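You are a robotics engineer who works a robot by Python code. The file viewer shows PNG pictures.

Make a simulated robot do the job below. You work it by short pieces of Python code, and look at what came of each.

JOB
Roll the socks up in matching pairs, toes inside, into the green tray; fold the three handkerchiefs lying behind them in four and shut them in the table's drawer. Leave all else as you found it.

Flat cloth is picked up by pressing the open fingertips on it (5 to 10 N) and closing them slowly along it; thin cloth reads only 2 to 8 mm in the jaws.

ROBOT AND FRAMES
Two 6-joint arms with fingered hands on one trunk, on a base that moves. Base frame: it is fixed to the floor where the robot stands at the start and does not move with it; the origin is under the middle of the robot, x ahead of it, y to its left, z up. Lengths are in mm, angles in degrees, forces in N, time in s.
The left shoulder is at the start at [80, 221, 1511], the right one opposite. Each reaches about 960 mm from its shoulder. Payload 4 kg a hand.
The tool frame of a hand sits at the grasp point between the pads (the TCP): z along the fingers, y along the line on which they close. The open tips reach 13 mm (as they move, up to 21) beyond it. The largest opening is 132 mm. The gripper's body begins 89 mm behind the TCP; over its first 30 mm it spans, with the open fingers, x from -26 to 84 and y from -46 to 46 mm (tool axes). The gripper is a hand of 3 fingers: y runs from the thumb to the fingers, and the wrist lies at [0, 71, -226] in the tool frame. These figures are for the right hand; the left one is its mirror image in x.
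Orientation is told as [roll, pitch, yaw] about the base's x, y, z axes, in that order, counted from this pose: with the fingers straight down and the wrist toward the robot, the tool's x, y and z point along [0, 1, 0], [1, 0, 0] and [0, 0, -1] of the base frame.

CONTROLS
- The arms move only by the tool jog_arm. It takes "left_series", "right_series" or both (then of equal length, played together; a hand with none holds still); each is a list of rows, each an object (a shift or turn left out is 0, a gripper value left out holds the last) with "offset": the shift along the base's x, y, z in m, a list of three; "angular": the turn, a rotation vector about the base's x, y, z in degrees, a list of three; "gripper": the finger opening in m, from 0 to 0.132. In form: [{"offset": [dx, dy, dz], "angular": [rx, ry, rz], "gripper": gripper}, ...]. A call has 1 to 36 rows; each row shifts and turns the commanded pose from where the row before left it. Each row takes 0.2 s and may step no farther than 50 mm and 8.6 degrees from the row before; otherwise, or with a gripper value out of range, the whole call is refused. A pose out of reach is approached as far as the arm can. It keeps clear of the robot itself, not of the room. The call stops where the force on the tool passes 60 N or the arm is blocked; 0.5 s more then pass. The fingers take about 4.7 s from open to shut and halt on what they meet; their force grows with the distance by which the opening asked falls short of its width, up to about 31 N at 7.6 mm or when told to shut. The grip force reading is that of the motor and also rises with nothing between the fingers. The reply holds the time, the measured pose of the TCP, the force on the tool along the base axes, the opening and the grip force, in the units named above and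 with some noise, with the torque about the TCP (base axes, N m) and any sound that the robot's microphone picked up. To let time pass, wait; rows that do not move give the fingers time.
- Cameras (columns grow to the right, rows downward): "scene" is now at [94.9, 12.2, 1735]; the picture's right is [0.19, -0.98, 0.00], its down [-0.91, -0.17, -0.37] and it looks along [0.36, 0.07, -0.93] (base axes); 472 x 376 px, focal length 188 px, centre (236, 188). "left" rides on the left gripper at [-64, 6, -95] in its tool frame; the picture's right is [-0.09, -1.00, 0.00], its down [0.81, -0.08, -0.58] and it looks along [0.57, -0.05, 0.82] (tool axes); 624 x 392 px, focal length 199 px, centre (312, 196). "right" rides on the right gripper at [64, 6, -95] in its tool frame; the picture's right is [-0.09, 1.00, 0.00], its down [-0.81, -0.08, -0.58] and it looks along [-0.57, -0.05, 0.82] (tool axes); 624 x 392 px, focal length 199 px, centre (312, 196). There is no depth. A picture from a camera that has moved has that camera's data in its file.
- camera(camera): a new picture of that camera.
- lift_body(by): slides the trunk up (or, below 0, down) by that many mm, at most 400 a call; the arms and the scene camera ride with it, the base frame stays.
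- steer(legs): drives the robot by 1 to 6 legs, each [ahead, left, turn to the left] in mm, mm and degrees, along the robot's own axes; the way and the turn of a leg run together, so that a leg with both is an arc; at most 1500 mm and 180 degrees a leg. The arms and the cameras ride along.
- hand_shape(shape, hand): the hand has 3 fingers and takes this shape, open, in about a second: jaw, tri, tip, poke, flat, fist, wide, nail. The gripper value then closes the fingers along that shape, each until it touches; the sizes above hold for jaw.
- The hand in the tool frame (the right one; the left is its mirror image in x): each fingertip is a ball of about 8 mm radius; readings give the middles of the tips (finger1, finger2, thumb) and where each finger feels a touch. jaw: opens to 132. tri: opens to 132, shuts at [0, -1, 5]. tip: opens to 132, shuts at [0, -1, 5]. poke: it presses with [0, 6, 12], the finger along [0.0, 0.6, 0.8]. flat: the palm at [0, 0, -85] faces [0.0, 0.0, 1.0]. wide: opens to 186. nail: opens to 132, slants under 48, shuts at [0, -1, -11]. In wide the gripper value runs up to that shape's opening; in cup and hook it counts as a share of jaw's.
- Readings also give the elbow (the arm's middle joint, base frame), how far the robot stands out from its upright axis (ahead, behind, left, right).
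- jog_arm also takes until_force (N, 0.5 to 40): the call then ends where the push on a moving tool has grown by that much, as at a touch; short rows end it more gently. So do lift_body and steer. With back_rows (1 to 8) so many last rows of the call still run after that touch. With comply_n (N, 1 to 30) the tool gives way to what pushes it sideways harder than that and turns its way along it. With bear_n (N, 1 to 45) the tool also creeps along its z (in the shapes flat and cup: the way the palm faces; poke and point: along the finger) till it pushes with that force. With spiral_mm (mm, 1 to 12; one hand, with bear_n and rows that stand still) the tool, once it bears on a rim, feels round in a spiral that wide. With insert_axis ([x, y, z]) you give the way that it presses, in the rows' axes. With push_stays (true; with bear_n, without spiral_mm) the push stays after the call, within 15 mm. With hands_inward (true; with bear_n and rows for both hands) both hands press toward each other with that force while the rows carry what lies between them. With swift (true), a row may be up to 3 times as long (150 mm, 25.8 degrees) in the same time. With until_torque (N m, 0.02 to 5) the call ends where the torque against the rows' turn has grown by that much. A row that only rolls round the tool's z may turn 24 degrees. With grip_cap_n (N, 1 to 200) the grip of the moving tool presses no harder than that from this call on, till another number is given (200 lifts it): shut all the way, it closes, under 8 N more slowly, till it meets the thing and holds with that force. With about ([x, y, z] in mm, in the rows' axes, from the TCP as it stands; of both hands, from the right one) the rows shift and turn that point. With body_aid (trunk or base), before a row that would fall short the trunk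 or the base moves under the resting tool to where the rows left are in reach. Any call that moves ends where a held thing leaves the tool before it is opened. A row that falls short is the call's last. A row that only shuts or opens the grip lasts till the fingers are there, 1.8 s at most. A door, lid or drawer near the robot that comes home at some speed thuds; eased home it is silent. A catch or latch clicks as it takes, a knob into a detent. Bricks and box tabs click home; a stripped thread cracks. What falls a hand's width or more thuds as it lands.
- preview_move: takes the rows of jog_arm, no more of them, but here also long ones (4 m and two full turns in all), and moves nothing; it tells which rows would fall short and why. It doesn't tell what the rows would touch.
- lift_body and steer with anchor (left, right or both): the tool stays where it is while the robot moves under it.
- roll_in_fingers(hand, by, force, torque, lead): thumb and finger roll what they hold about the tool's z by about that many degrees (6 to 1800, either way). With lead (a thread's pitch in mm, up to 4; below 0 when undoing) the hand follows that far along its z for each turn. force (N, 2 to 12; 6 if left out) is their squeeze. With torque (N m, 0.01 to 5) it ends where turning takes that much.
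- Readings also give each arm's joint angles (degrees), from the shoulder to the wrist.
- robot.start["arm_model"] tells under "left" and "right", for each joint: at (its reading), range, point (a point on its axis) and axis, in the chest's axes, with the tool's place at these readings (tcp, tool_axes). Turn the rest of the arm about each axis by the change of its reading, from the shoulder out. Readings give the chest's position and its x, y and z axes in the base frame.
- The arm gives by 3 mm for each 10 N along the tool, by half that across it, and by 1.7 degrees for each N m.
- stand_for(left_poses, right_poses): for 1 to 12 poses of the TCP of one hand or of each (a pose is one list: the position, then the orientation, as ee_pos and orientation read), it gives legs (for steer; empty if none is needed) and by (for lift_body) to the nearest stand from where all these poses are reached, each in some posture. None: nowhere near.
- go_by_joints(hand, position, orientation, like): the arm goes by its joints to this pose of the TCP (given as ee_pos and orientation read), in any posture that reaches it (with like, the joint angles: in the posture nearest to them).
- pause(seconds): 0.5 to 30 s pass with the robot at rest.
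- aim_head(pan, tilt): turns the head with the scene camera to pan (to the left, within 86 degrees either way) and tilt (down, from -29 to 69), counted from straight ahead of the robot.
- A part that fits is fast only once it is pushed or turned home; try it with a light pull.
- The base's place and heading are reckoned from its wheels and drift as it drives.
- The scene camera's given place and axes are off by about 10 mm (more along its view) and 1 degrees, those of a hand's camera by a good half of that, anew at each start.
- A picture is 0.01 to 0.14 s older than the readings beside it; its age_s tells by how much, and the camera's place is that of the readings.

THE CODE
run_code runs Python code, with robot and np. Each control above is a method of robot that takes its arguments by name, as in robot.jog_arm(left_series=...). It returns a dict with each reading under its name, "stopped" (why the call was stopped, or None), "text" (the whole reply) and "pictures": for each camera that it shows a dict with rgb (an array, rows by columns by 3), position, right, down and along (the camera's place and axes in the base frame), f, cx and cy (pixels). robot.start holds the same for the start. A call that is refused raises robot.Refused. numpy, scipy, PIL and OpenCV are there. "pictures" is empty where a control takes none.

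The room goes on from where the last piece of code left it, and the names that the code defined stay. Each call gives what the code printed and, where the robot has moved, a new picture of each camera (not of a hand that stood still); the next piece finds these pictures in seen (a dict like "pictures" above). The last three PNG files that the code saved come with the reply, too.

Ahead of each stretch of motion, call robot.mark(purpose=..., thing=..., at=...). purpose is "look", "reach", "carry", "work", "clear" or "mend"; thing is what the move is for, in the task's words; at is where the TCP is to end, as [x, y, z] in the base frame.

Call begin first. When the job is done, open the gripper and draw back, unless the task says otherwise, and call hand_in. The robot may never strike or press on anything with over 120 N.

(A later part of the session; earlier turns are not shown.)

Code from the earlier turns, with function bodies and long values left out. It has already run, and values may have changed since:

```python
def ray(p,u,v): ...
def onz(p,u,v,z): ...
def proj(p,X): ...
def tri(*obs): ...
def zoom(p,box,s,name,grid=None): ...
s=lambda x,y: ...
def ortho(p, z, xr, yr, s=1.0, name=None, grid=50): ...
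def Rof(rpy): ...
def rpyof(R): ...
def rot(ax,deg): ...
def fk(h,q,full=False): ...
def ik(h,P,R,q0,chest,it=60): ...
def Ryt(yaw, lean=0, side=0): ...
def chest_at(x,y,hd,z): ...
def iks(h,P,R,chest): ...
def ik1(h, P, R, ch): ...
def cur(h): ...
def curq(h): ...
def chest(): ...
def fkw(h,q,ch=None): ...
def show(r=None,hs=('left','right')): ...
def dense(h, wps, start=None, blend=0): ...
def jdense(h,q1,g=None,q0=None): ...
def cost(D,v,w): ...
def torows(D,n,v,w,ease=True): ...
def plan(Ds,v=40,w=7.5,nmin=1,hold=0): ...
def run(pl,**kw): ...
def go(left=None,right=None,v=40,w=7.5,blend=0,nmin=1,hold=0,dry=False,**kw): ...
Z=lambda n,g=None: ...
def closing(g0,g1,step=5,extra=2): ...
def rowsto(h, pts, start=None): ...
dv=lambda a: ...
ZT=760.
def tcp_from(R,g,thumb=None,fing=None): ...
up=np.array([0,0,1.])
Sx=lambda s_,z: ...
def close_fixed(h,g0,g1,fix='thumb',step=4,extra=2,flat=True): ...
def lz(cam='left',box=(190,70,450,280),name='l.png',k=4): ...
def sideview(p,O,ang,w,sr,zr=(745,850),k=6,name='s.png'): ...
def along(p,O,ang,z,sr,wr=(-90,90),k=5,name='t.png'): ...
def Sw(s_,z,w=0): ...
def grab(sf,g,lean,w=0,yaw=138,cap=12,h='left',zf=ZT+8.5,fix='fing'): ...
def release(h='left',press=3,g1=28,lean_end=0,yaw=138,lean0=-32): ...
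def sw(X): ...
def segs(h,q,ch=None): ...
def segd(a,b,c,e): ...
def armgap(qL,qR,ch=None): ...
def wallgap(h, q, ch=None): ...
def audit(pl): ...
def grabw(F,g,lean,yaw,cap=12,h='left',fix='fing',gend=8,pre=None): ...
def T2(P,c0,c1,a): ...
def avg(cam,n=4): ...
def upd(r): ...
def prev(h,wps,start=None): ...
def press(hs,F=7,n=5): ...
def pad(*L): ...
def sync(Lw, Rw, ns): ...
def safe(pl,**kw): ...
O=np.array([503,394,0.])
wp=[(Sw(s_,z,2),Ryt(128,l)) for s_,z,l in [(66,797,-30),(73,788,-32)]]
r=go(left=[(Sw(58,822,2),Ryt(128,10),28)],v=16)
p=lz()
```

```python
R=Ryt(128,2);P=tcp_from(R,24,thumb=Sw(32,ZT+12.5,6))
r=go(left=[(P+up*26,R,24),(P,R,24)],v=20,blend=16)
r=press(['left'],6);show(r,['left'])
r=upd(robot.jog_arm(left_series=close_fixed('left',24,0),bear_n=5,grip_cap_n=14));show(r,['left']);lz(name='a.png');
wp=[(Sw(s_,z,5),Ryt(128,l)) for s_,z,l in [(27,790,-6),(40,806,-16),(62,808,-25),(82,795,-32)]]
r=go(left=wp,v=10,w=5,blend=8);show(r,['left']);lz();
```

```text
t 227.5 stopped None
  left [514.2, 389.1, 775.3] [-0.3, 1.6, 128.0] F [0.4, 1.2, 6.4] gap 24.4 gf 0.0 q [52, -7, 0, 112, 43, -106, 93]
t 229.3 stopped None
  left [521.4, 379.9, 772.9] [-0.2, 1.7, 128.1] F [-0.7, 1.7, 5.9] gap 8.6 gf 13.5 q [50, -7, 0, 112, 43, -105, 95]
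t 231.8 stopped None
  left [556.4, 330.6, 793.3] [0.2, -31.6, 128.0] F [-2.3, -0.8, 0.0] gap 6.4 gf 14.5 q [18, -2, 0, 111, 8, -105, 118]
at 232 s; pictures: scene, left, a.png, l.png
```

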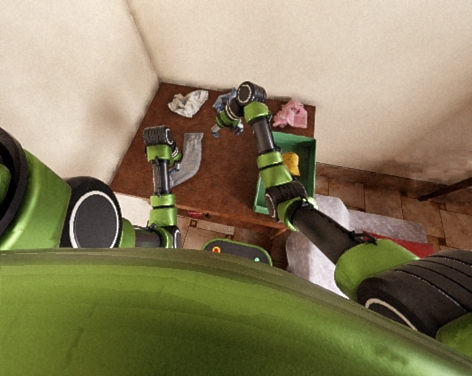

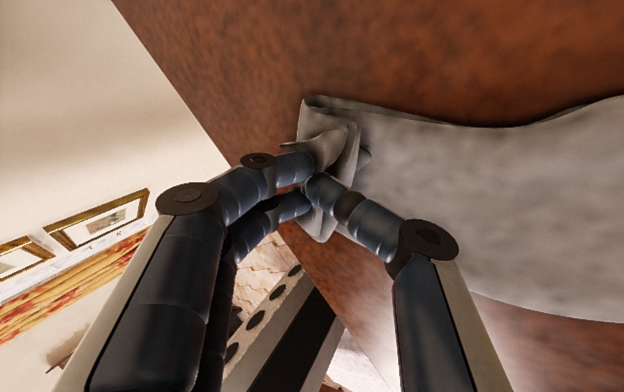

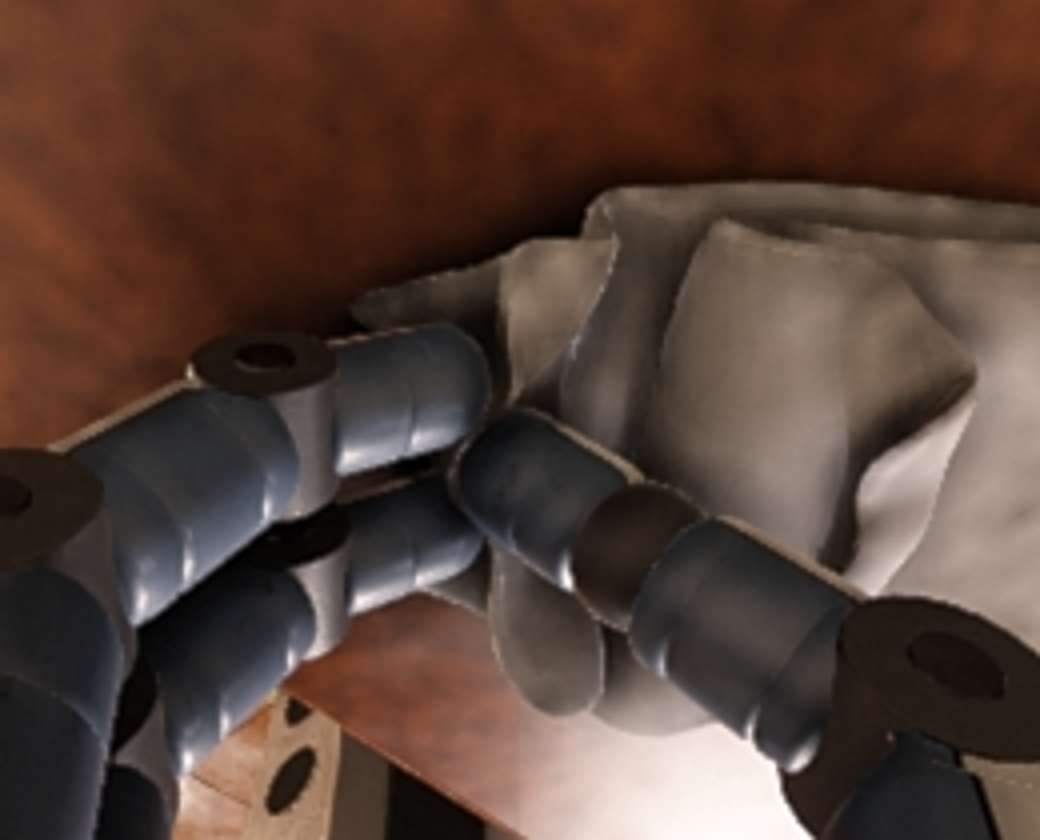

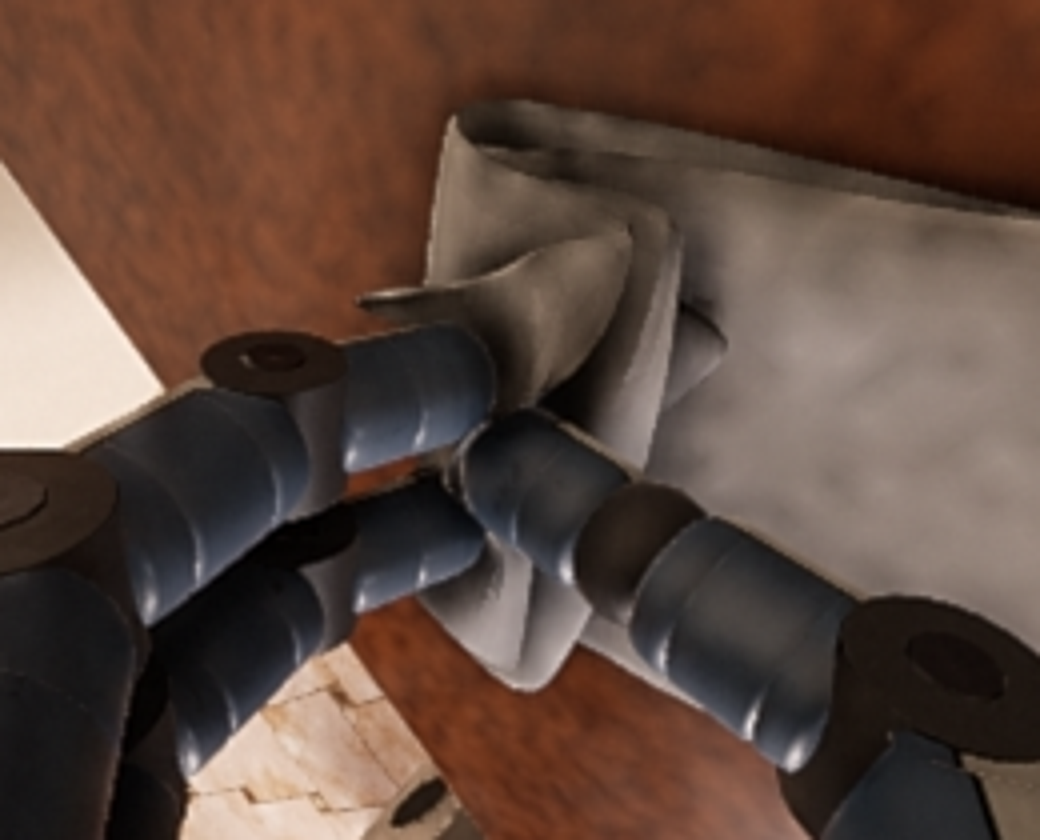

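```python
p=avg('left',3);along(p,O,-53,775,(10,160),(-70,80),k=7);lz('right',(0,160,140,300),'r.png',7);print(sw(p['position']))
```

```text
[125.8  69.  877.1]
at 232 s; pictures: t.png, r.png
```

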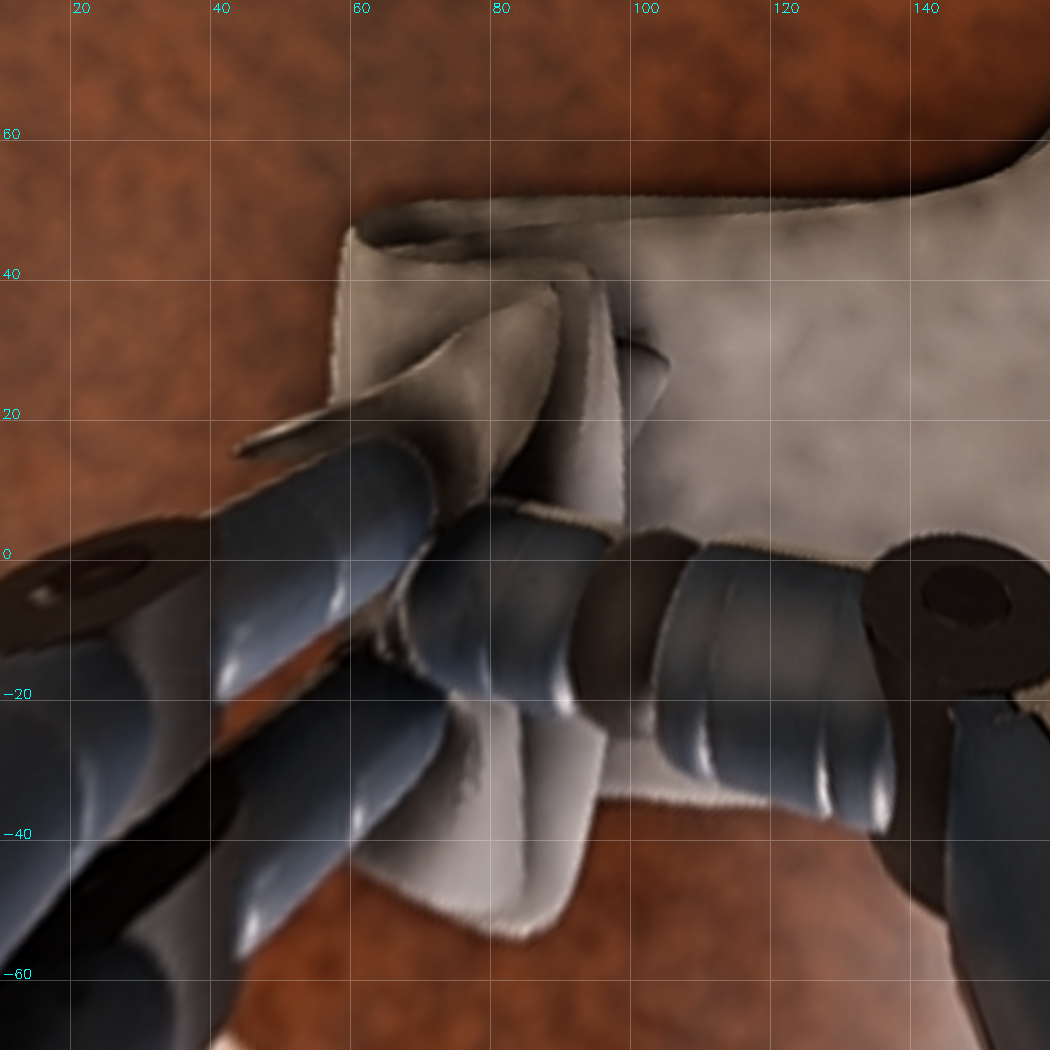

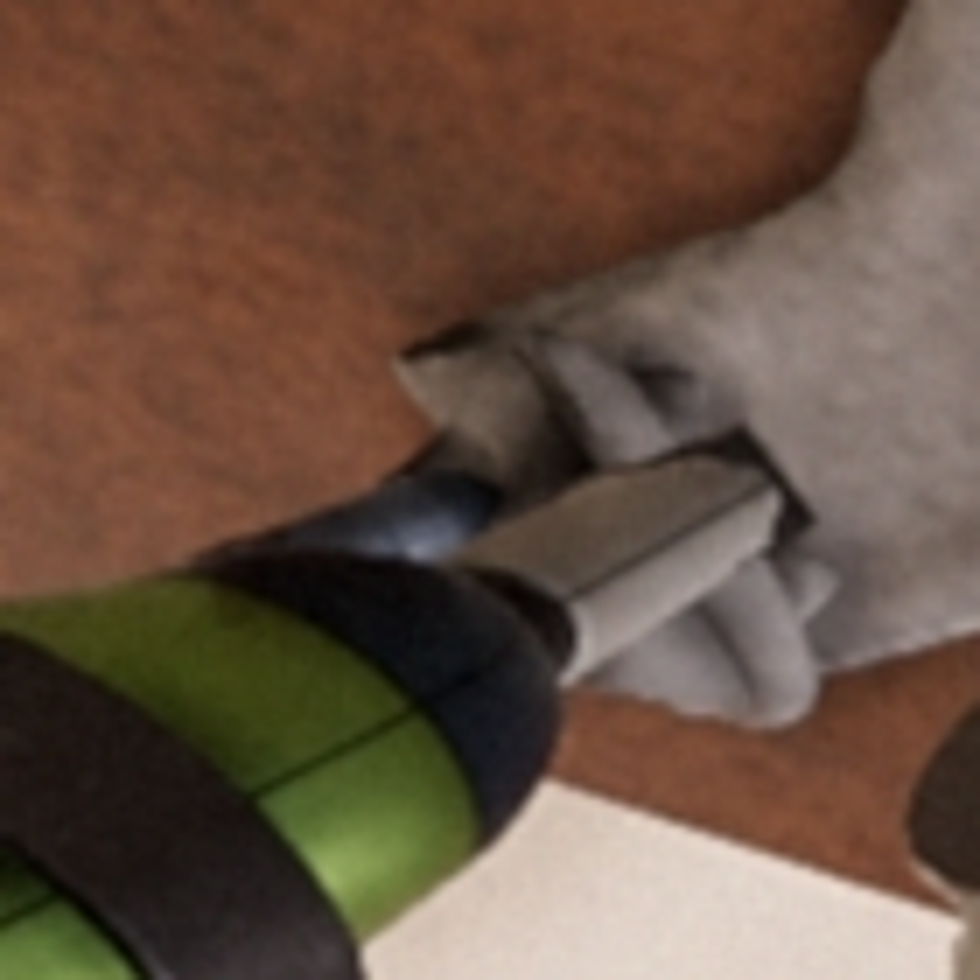

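```python
pts=[]
for g,l,zt in [(9,-28,785),(14,-24,783),(19,-20,782),(24,-16,782),(27,-10,782),(27,-3,782),(27,4,782),(27,10,782),(27,15,781.5)]:
    R=Ryt(128,l);pts.append((tcp_from(R,g,thumb=Sw(87,zt,5)),R,g))
r=upd(robot.jog_arm(left_series=rowsto('left',pts)));show(r,['left']);lz(name='a.png');
r=upd(robot.jog_arm(left_series=close_fixed('left',27,8,0,extra=0,step=5)+Z(2,0),grip_cap_n=12));show(r,['left']);print(sw(cur('left')[0]))
wp=[(Sw(s_,z,5),Ryt(128,l)) for s_,z,l in [(68,792,6),(80,804,-8),(98,807,-22)]]
r=go(left=wp,v=10,w=5,blend=8);show(r,['left']);lz();lz('right',(0,160,140,300),'r.png',7);
```

```text
t 234.2 stopped None
  left [545.4, 346.0, 780.9] [-0.3, 15.1, 127.8] F [0.8, 0.6, 3.1] gap 25.5 gf 0.0 q [52, -8, 0, 110, 57, -103, 95]
t 236.6 stopped None
  left [545.6, 345.9, 779.6] [-0.3, 15.0, 127.8] F [1.6, 0.1, 0.8] gap 8.4 gf 11.4 q [52, -8, 0, 109, 56, -103, 95]
[ 64.1   5.1 779.6]
t 239.0 stopped None
  left [565.8, 318.2, 807.1] [0.1, -22.1, 128.0] F [-1.5, -0.2, -0.3] gap 7.0 gf 12.3 q [21, -3, 0, 115, 17, -105, 118]
at 239 s; pictures: scene, left, a.png, l.png, r.png
```

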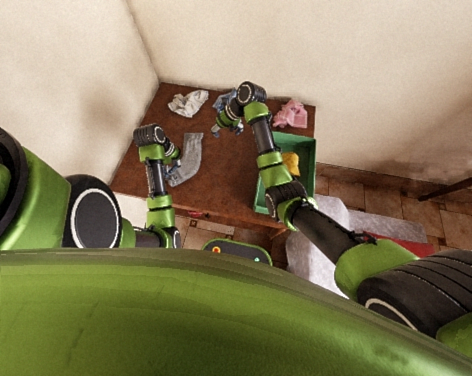

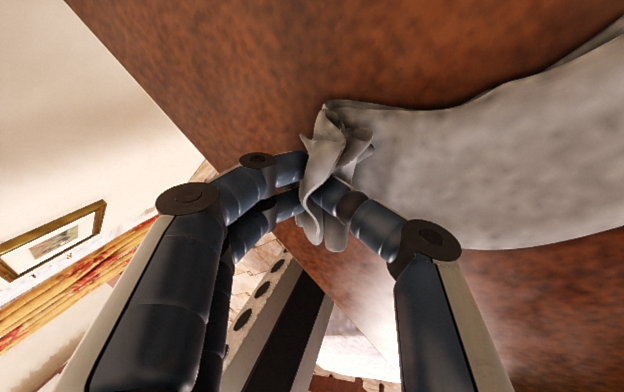

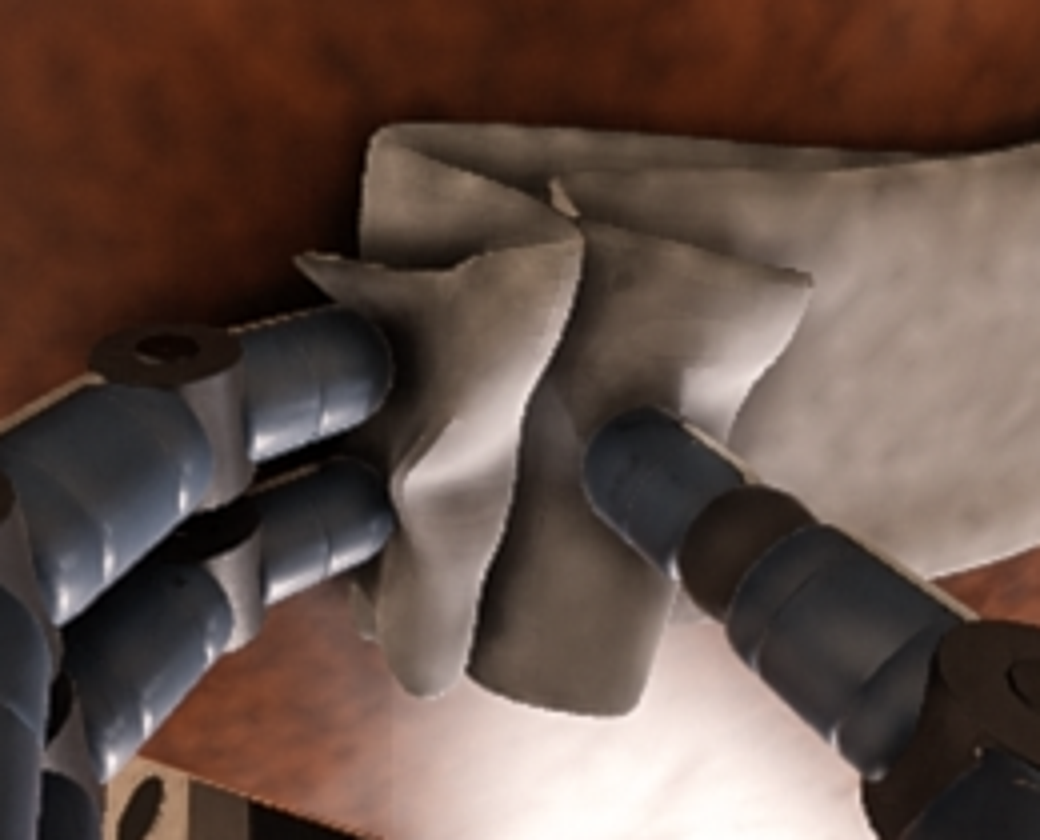

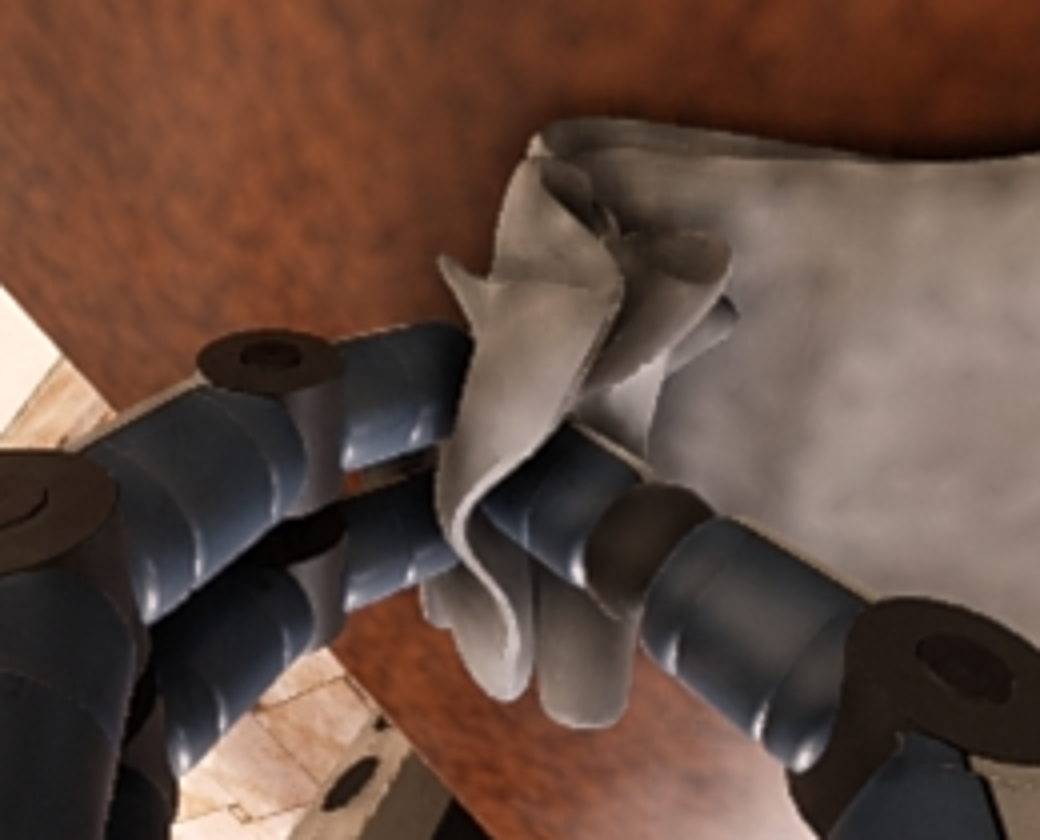

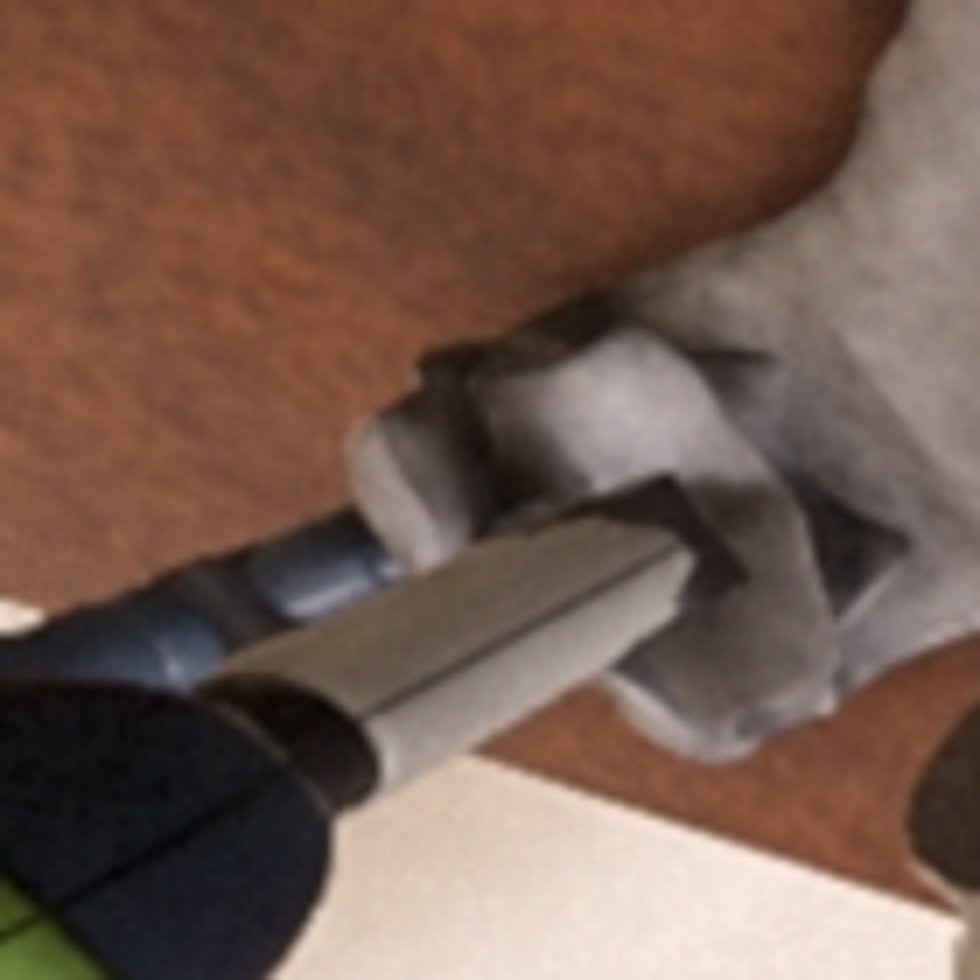

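```python
wp=[(Sw(s_,z,6),Ryt(128,l)) for s_,z,l in [(112,803,-29),(123,792,-33)]]
r=go(left=wp,v=8,w=5,blend=6);show(r,['left']);lz(name='a.png');
release(press=9,lean0=-33,g1=28,yaw=128)
r=go(left=[(Sw(104,826,6),Ryt(128,12),30)],v=16);show(r,['left']);p=lz();along(p,O,-53,778,(40,240),k=5)
```

```text
t 240.4 stopped None
  left [581.6, 300.0, 791.7] [0.1, -32.9, 128.1] F [-2.6, -0.8, 0.4] gap 7.0 gf 12.5 q [12, 1, 0, 107, 6, -104, 124]
t 243.6 stopped None
  left [570.7, 314.6, 825.6] [0.0, 11.9, 128.0] F [1.3, -0.3, -0.3] gap 30.4 gf 0.0 q [43, -7, 0, 117, 54, -102, 107]
at 244 s; pictures: scene, left, a.png, l.png, t.png
```

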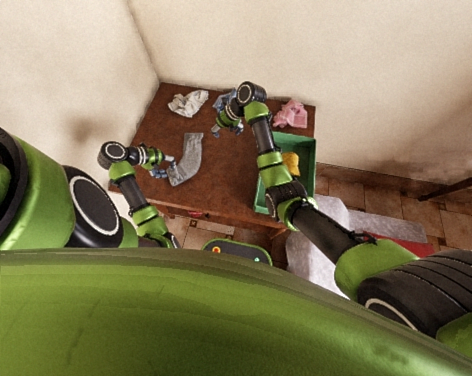

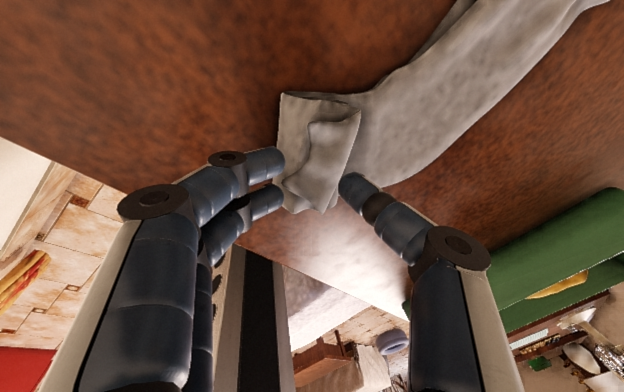

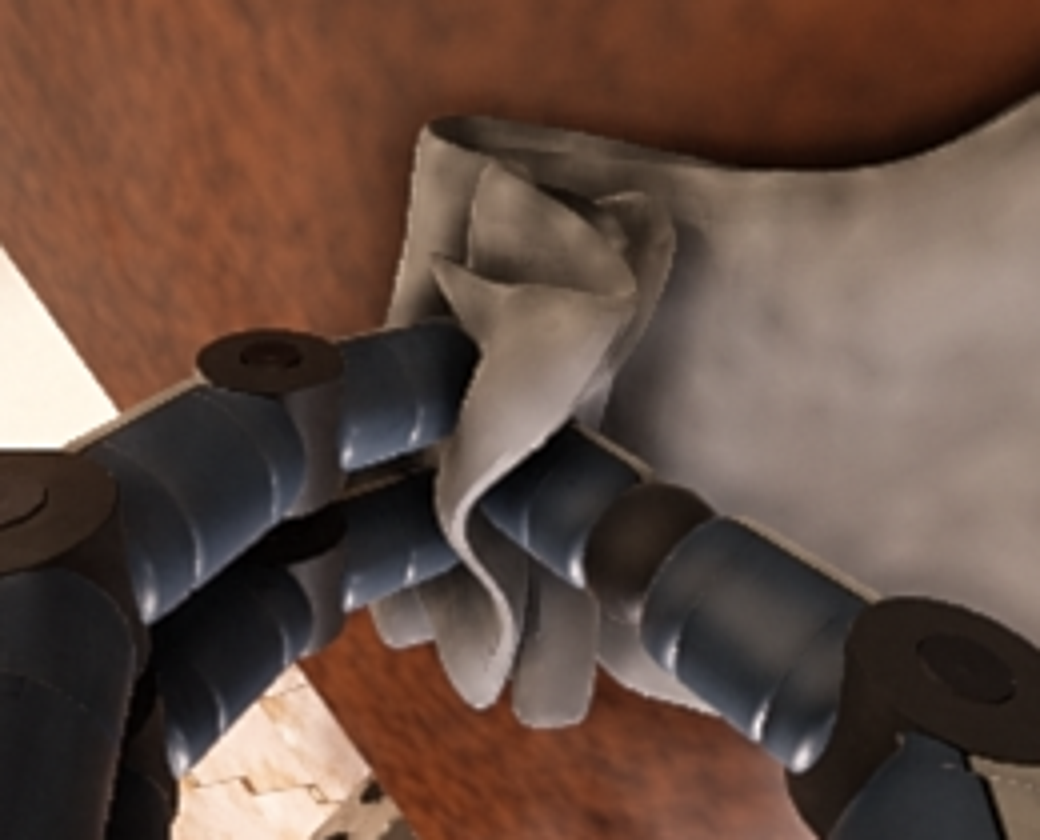

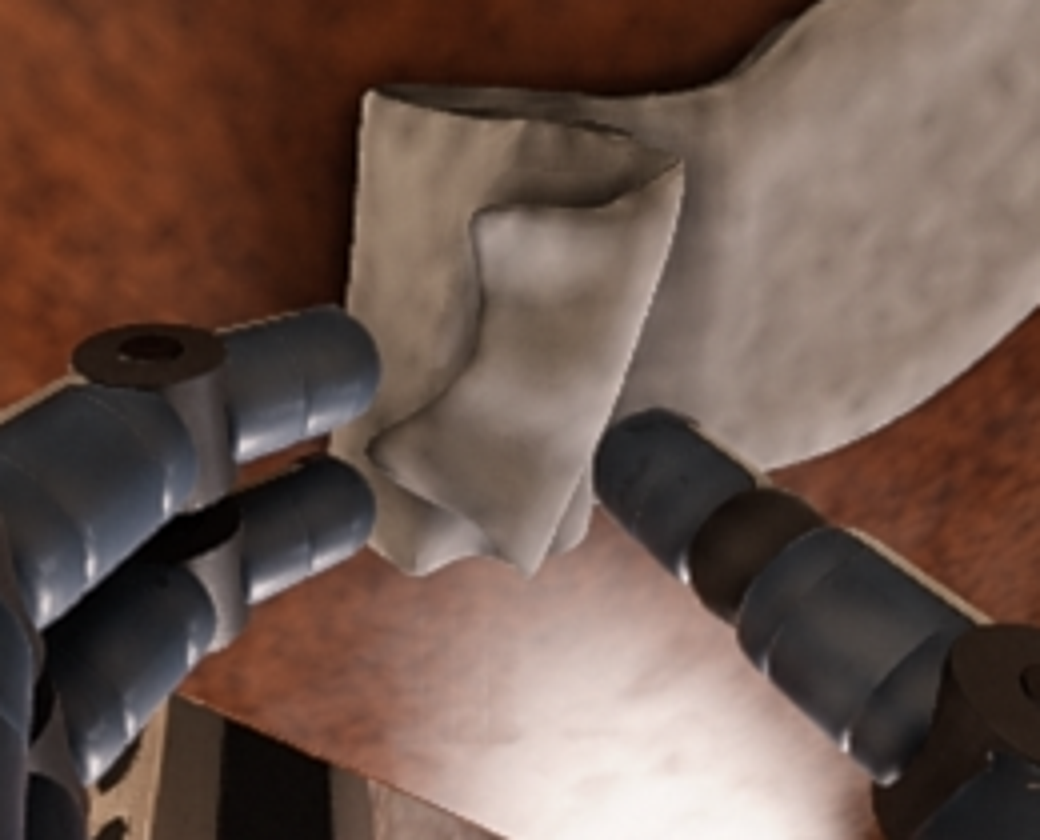

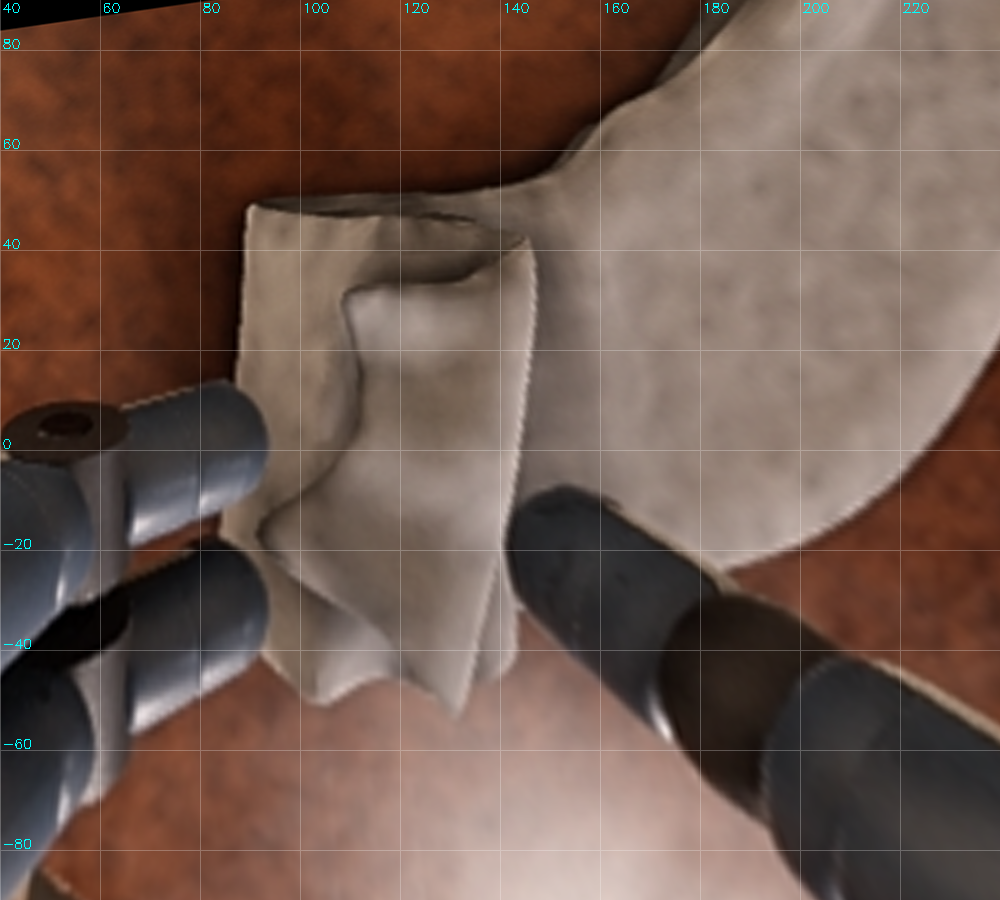

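```python
grabw(Sw(76,ZT+9.5,7),38,15,126,gend=12,fix=0.4);lz(name='a.png');print(sw(cur('left')[0]))
wp=[(Sw(s_,z,w),Ryt(y,l,sd)) for s_,z,w,y,l,sd in [(104,796,7,128,4,2),(118,810,10,136,-10,5),(140,814,16,146,-22,6)]]
r=go(left=wp,v=11,w=5,blend=10);show(r,['left']);lz();lz('right',(40,120,220,300),'r.png',5.5);
```

```text
t 245.0 stopped None
  left [568.6, 318.0, 781.2] [0.2, 14.8, 126.1] F [1.3, 0.1, 1.0] gap 37.8 gf 0.1 q [45, -7, 0, 109, 56, -100, 98]
t 247.9 stopped None
  left [565.7, 321.8, 780.1] [0.2, 14.8, 126.1] F [2.1, -0.8, 1.9] gap 13.0 gf 12.2 q [46, -7, 0, 109, 56, -100, 97]
[ 95.4   6.6 780.1]
t 250.7 stopped None
  left [600.4, 291.6, 814.0] [-6.7, -21.6, 148.5] F [-1.9, -0.9, -0.4] gap 11.4 gf 11.7 q [14, 0, 0, 113, 8, -95, 139]
at 251 s; pictures: scene, left, a.png, l.png, r.png
```

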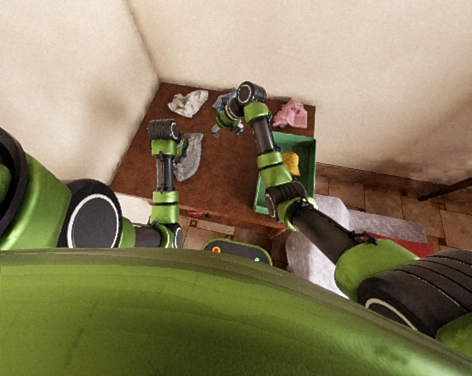

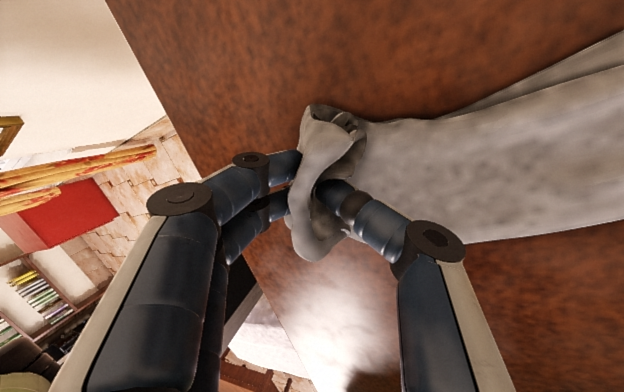

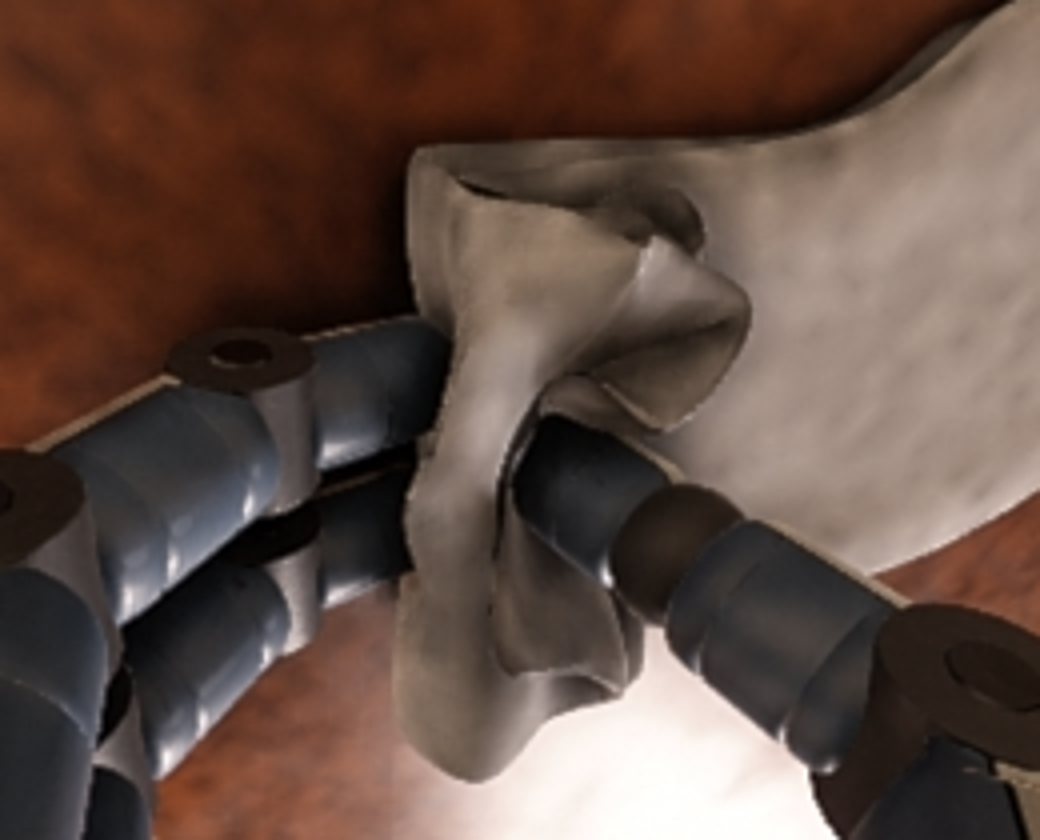

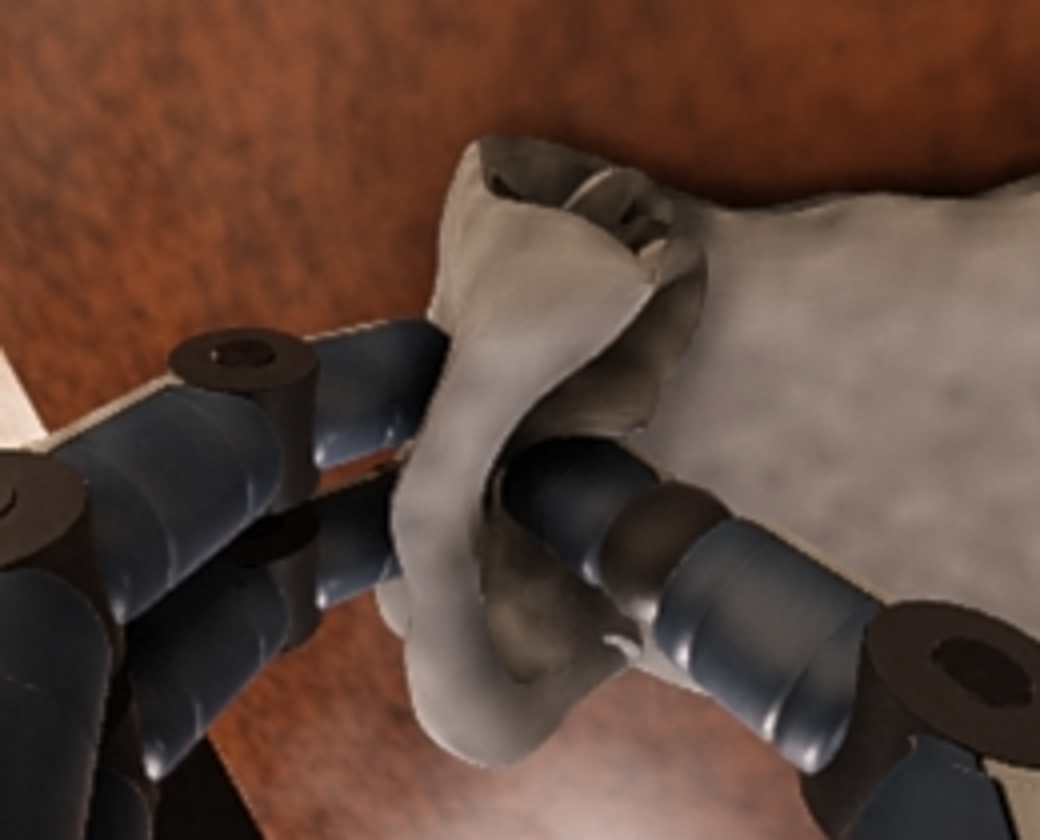

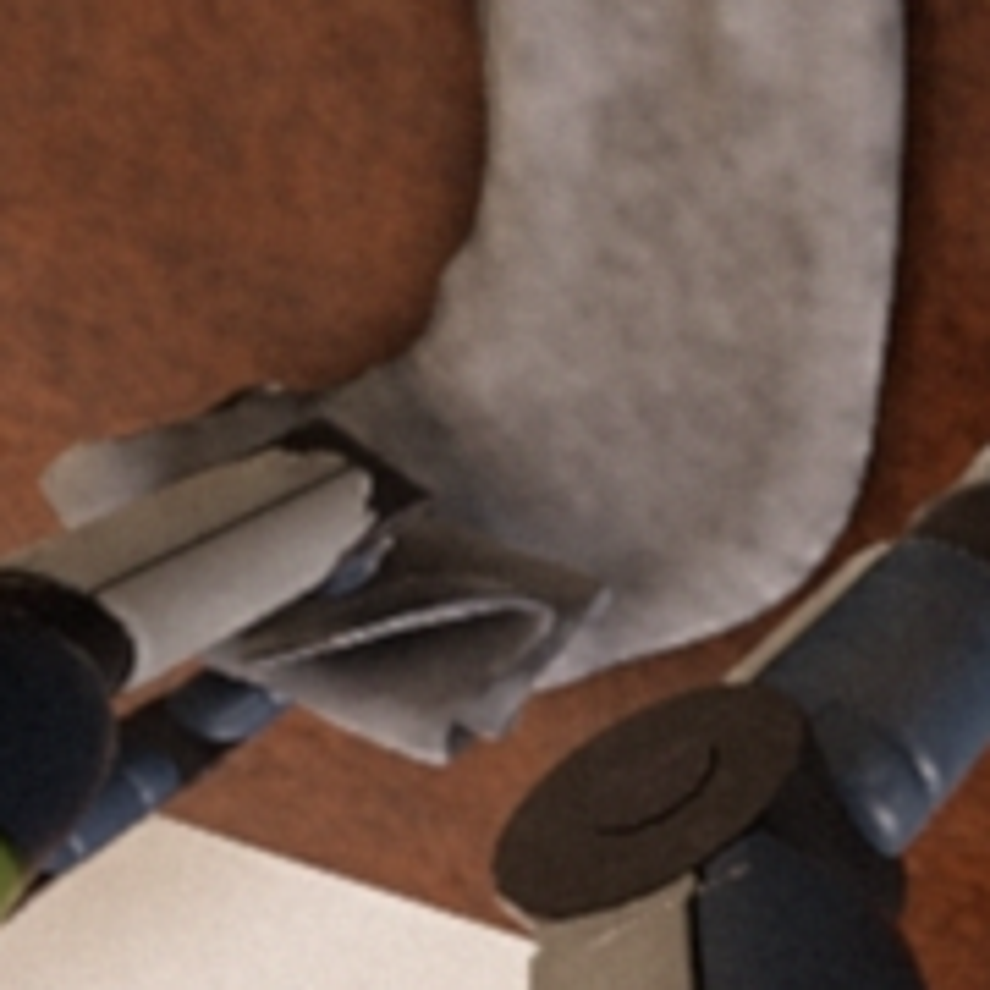

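```python
wp=[(Sw(s_,z,w),Ryt(y,l,sd)) for s_,z,w,y,l,sd in [(157,808,21,151,-29,4),(169,795,25,154,-34,0)]]
r=go(left=wp,v=8,w=5,blend=6);show(r,['left']);lz(name='a.png');
release(press=7,lean0=-34,g1=32,yaw=154)
r=go(left=[((610,284,838),Ryt(152,14),40)],v=16);show(r,['left']);p=lz();ortho(p,780,(520,780),(160,380),3.8,'t.png',grid=20);
```

```text
t 252.3 stopped None
  left [624.6, 273.9, 794.6] [0.2, -34.1, 153.7] F [-2.9, -1.7, 0.0] gap 11.0 gf 12.3 q [10, 11, 0, 95, 3, -101, 150]
t 255.6 stopped None
  left [610.2, 283.6, 837.2] [0.1, 14.2, 152.1] F [1.6, 0.3, 0.0] gap 39.8 gf 0.2 q [33, -12, 0, 123, 43, -77, 128]
at 256 s; pictures: scene, left, a.png, l.png, t.png
```

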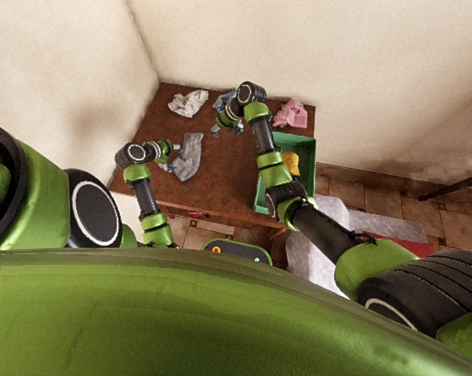

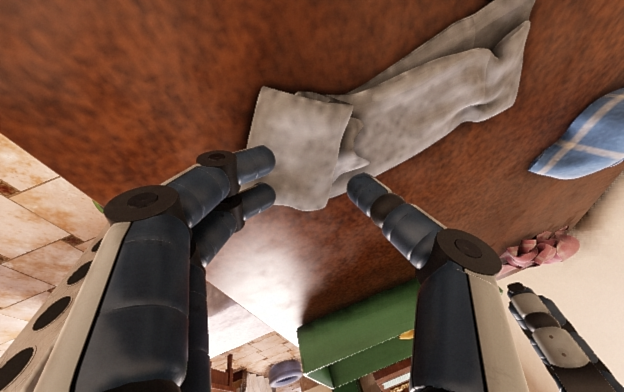

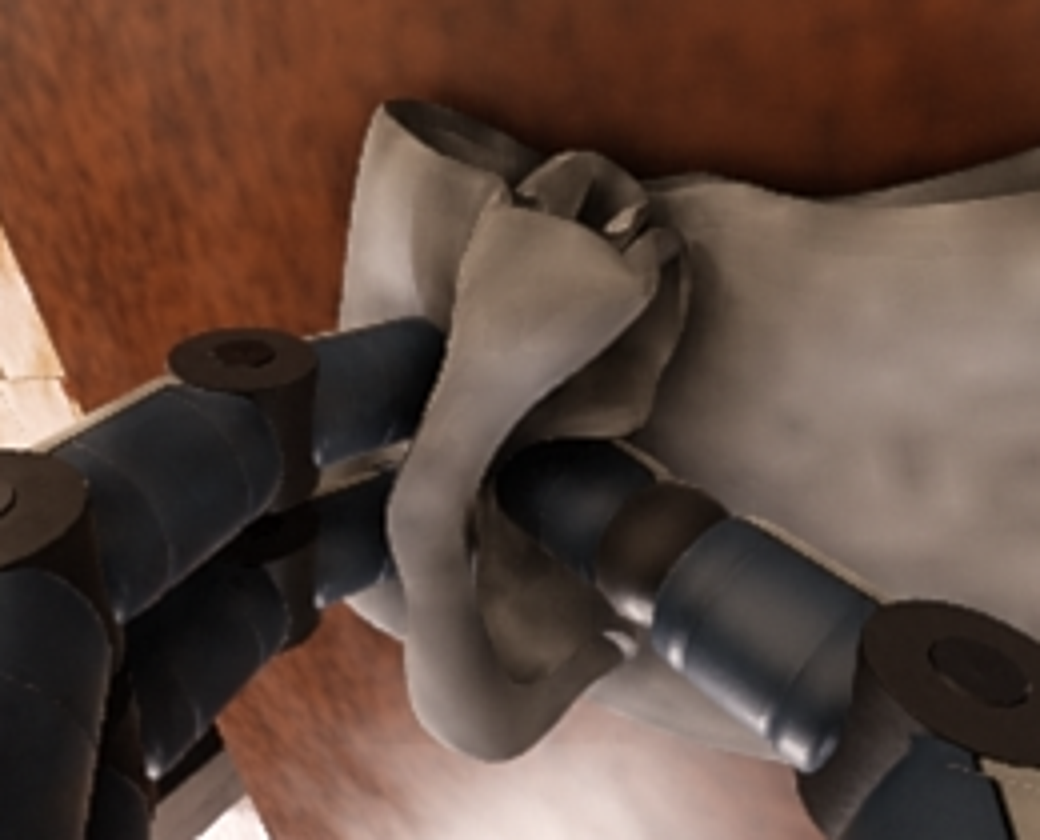

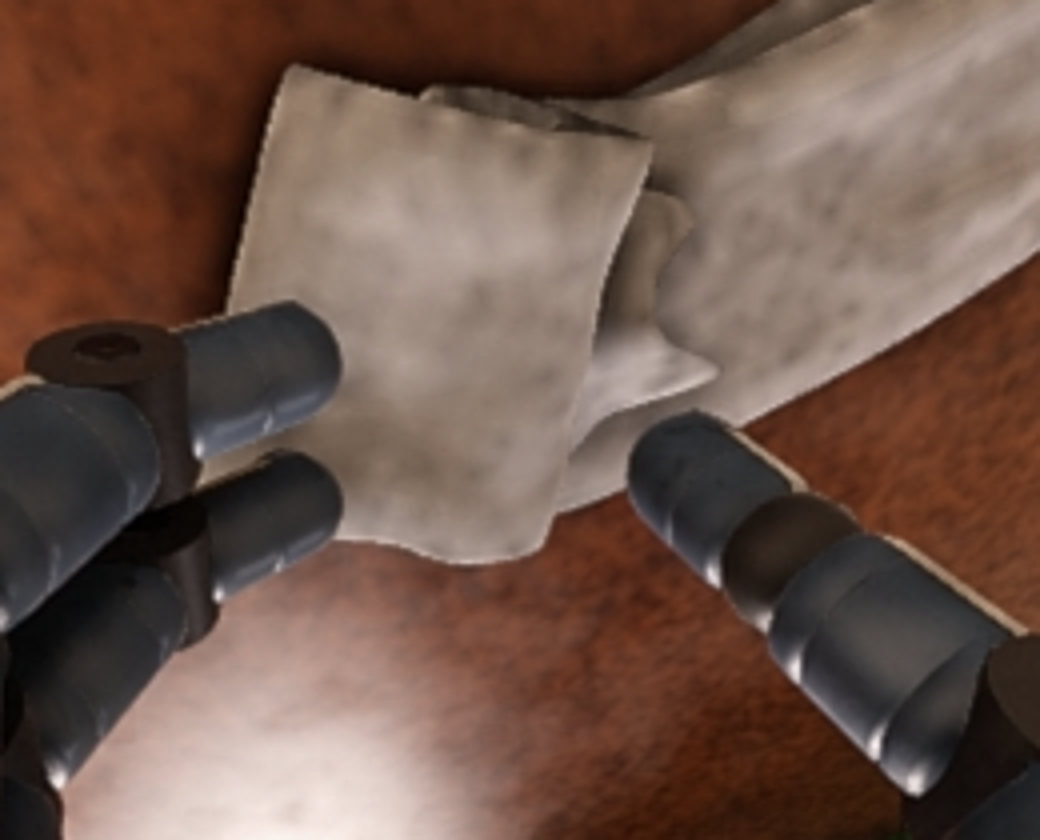

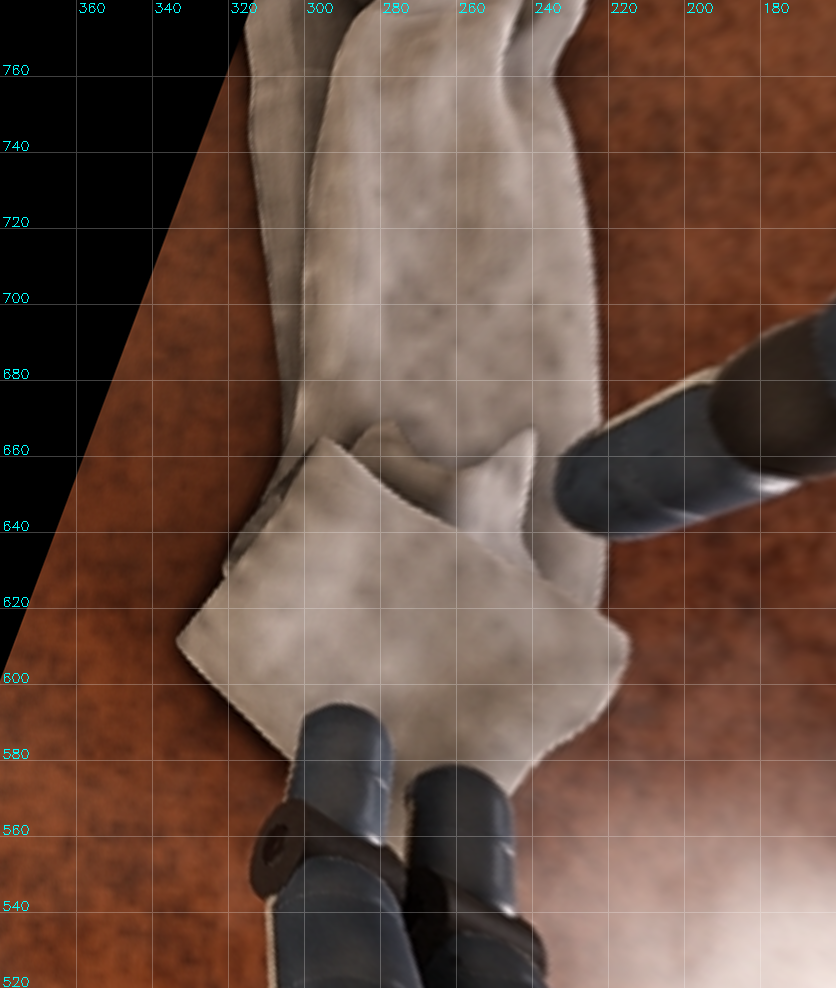

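```python
grabw((574,305,ZT+9.5),46,16,141,gend=14,fix=0.3);lz(name='a.png');print(cur('left')[0])
wp=[((603,283,800),Ryt(144,4,2)),((618,274,817),Ryt(153,-10,6)),((642,266,822),Ryt(164,-22,7))]
r=go(left=wp,v=11,w=5,blend=10);show(r,['left']);lz();lz('right',(60,60,260,260),'r.png',5);
```

```text
t 256.9 stopped None
  left [596.0, 287.0, 783.5] [-0.1, 16.0, 140.8] F [1.5, 0.4, 0.7] gap 45.5 gf 0.0 q [38, -12, 0, 113, 53, -81, 110]
t 259.7 stopped None
  left [592.6, 289.9, 781.6] [-0.1, 16.0, 140.9] F [1.7, 0.2, 1.0] gap 13.2 gf 11.8 q [38, -12, 0, 113, 53, -82, 109]
[592.6 289.9 781.6]
t 263.3 stopped None
  left [642.4, 266.2, 822.1] [-7.5, -21.8, 166.6] F [-2.0, -1.1, -0.3] gap 10.8 gf 12.0 q [9, 7, 0, 106, 0, -94, 159]
at 264 s; pictures: scene, left, a.png, l.png, r.png
```

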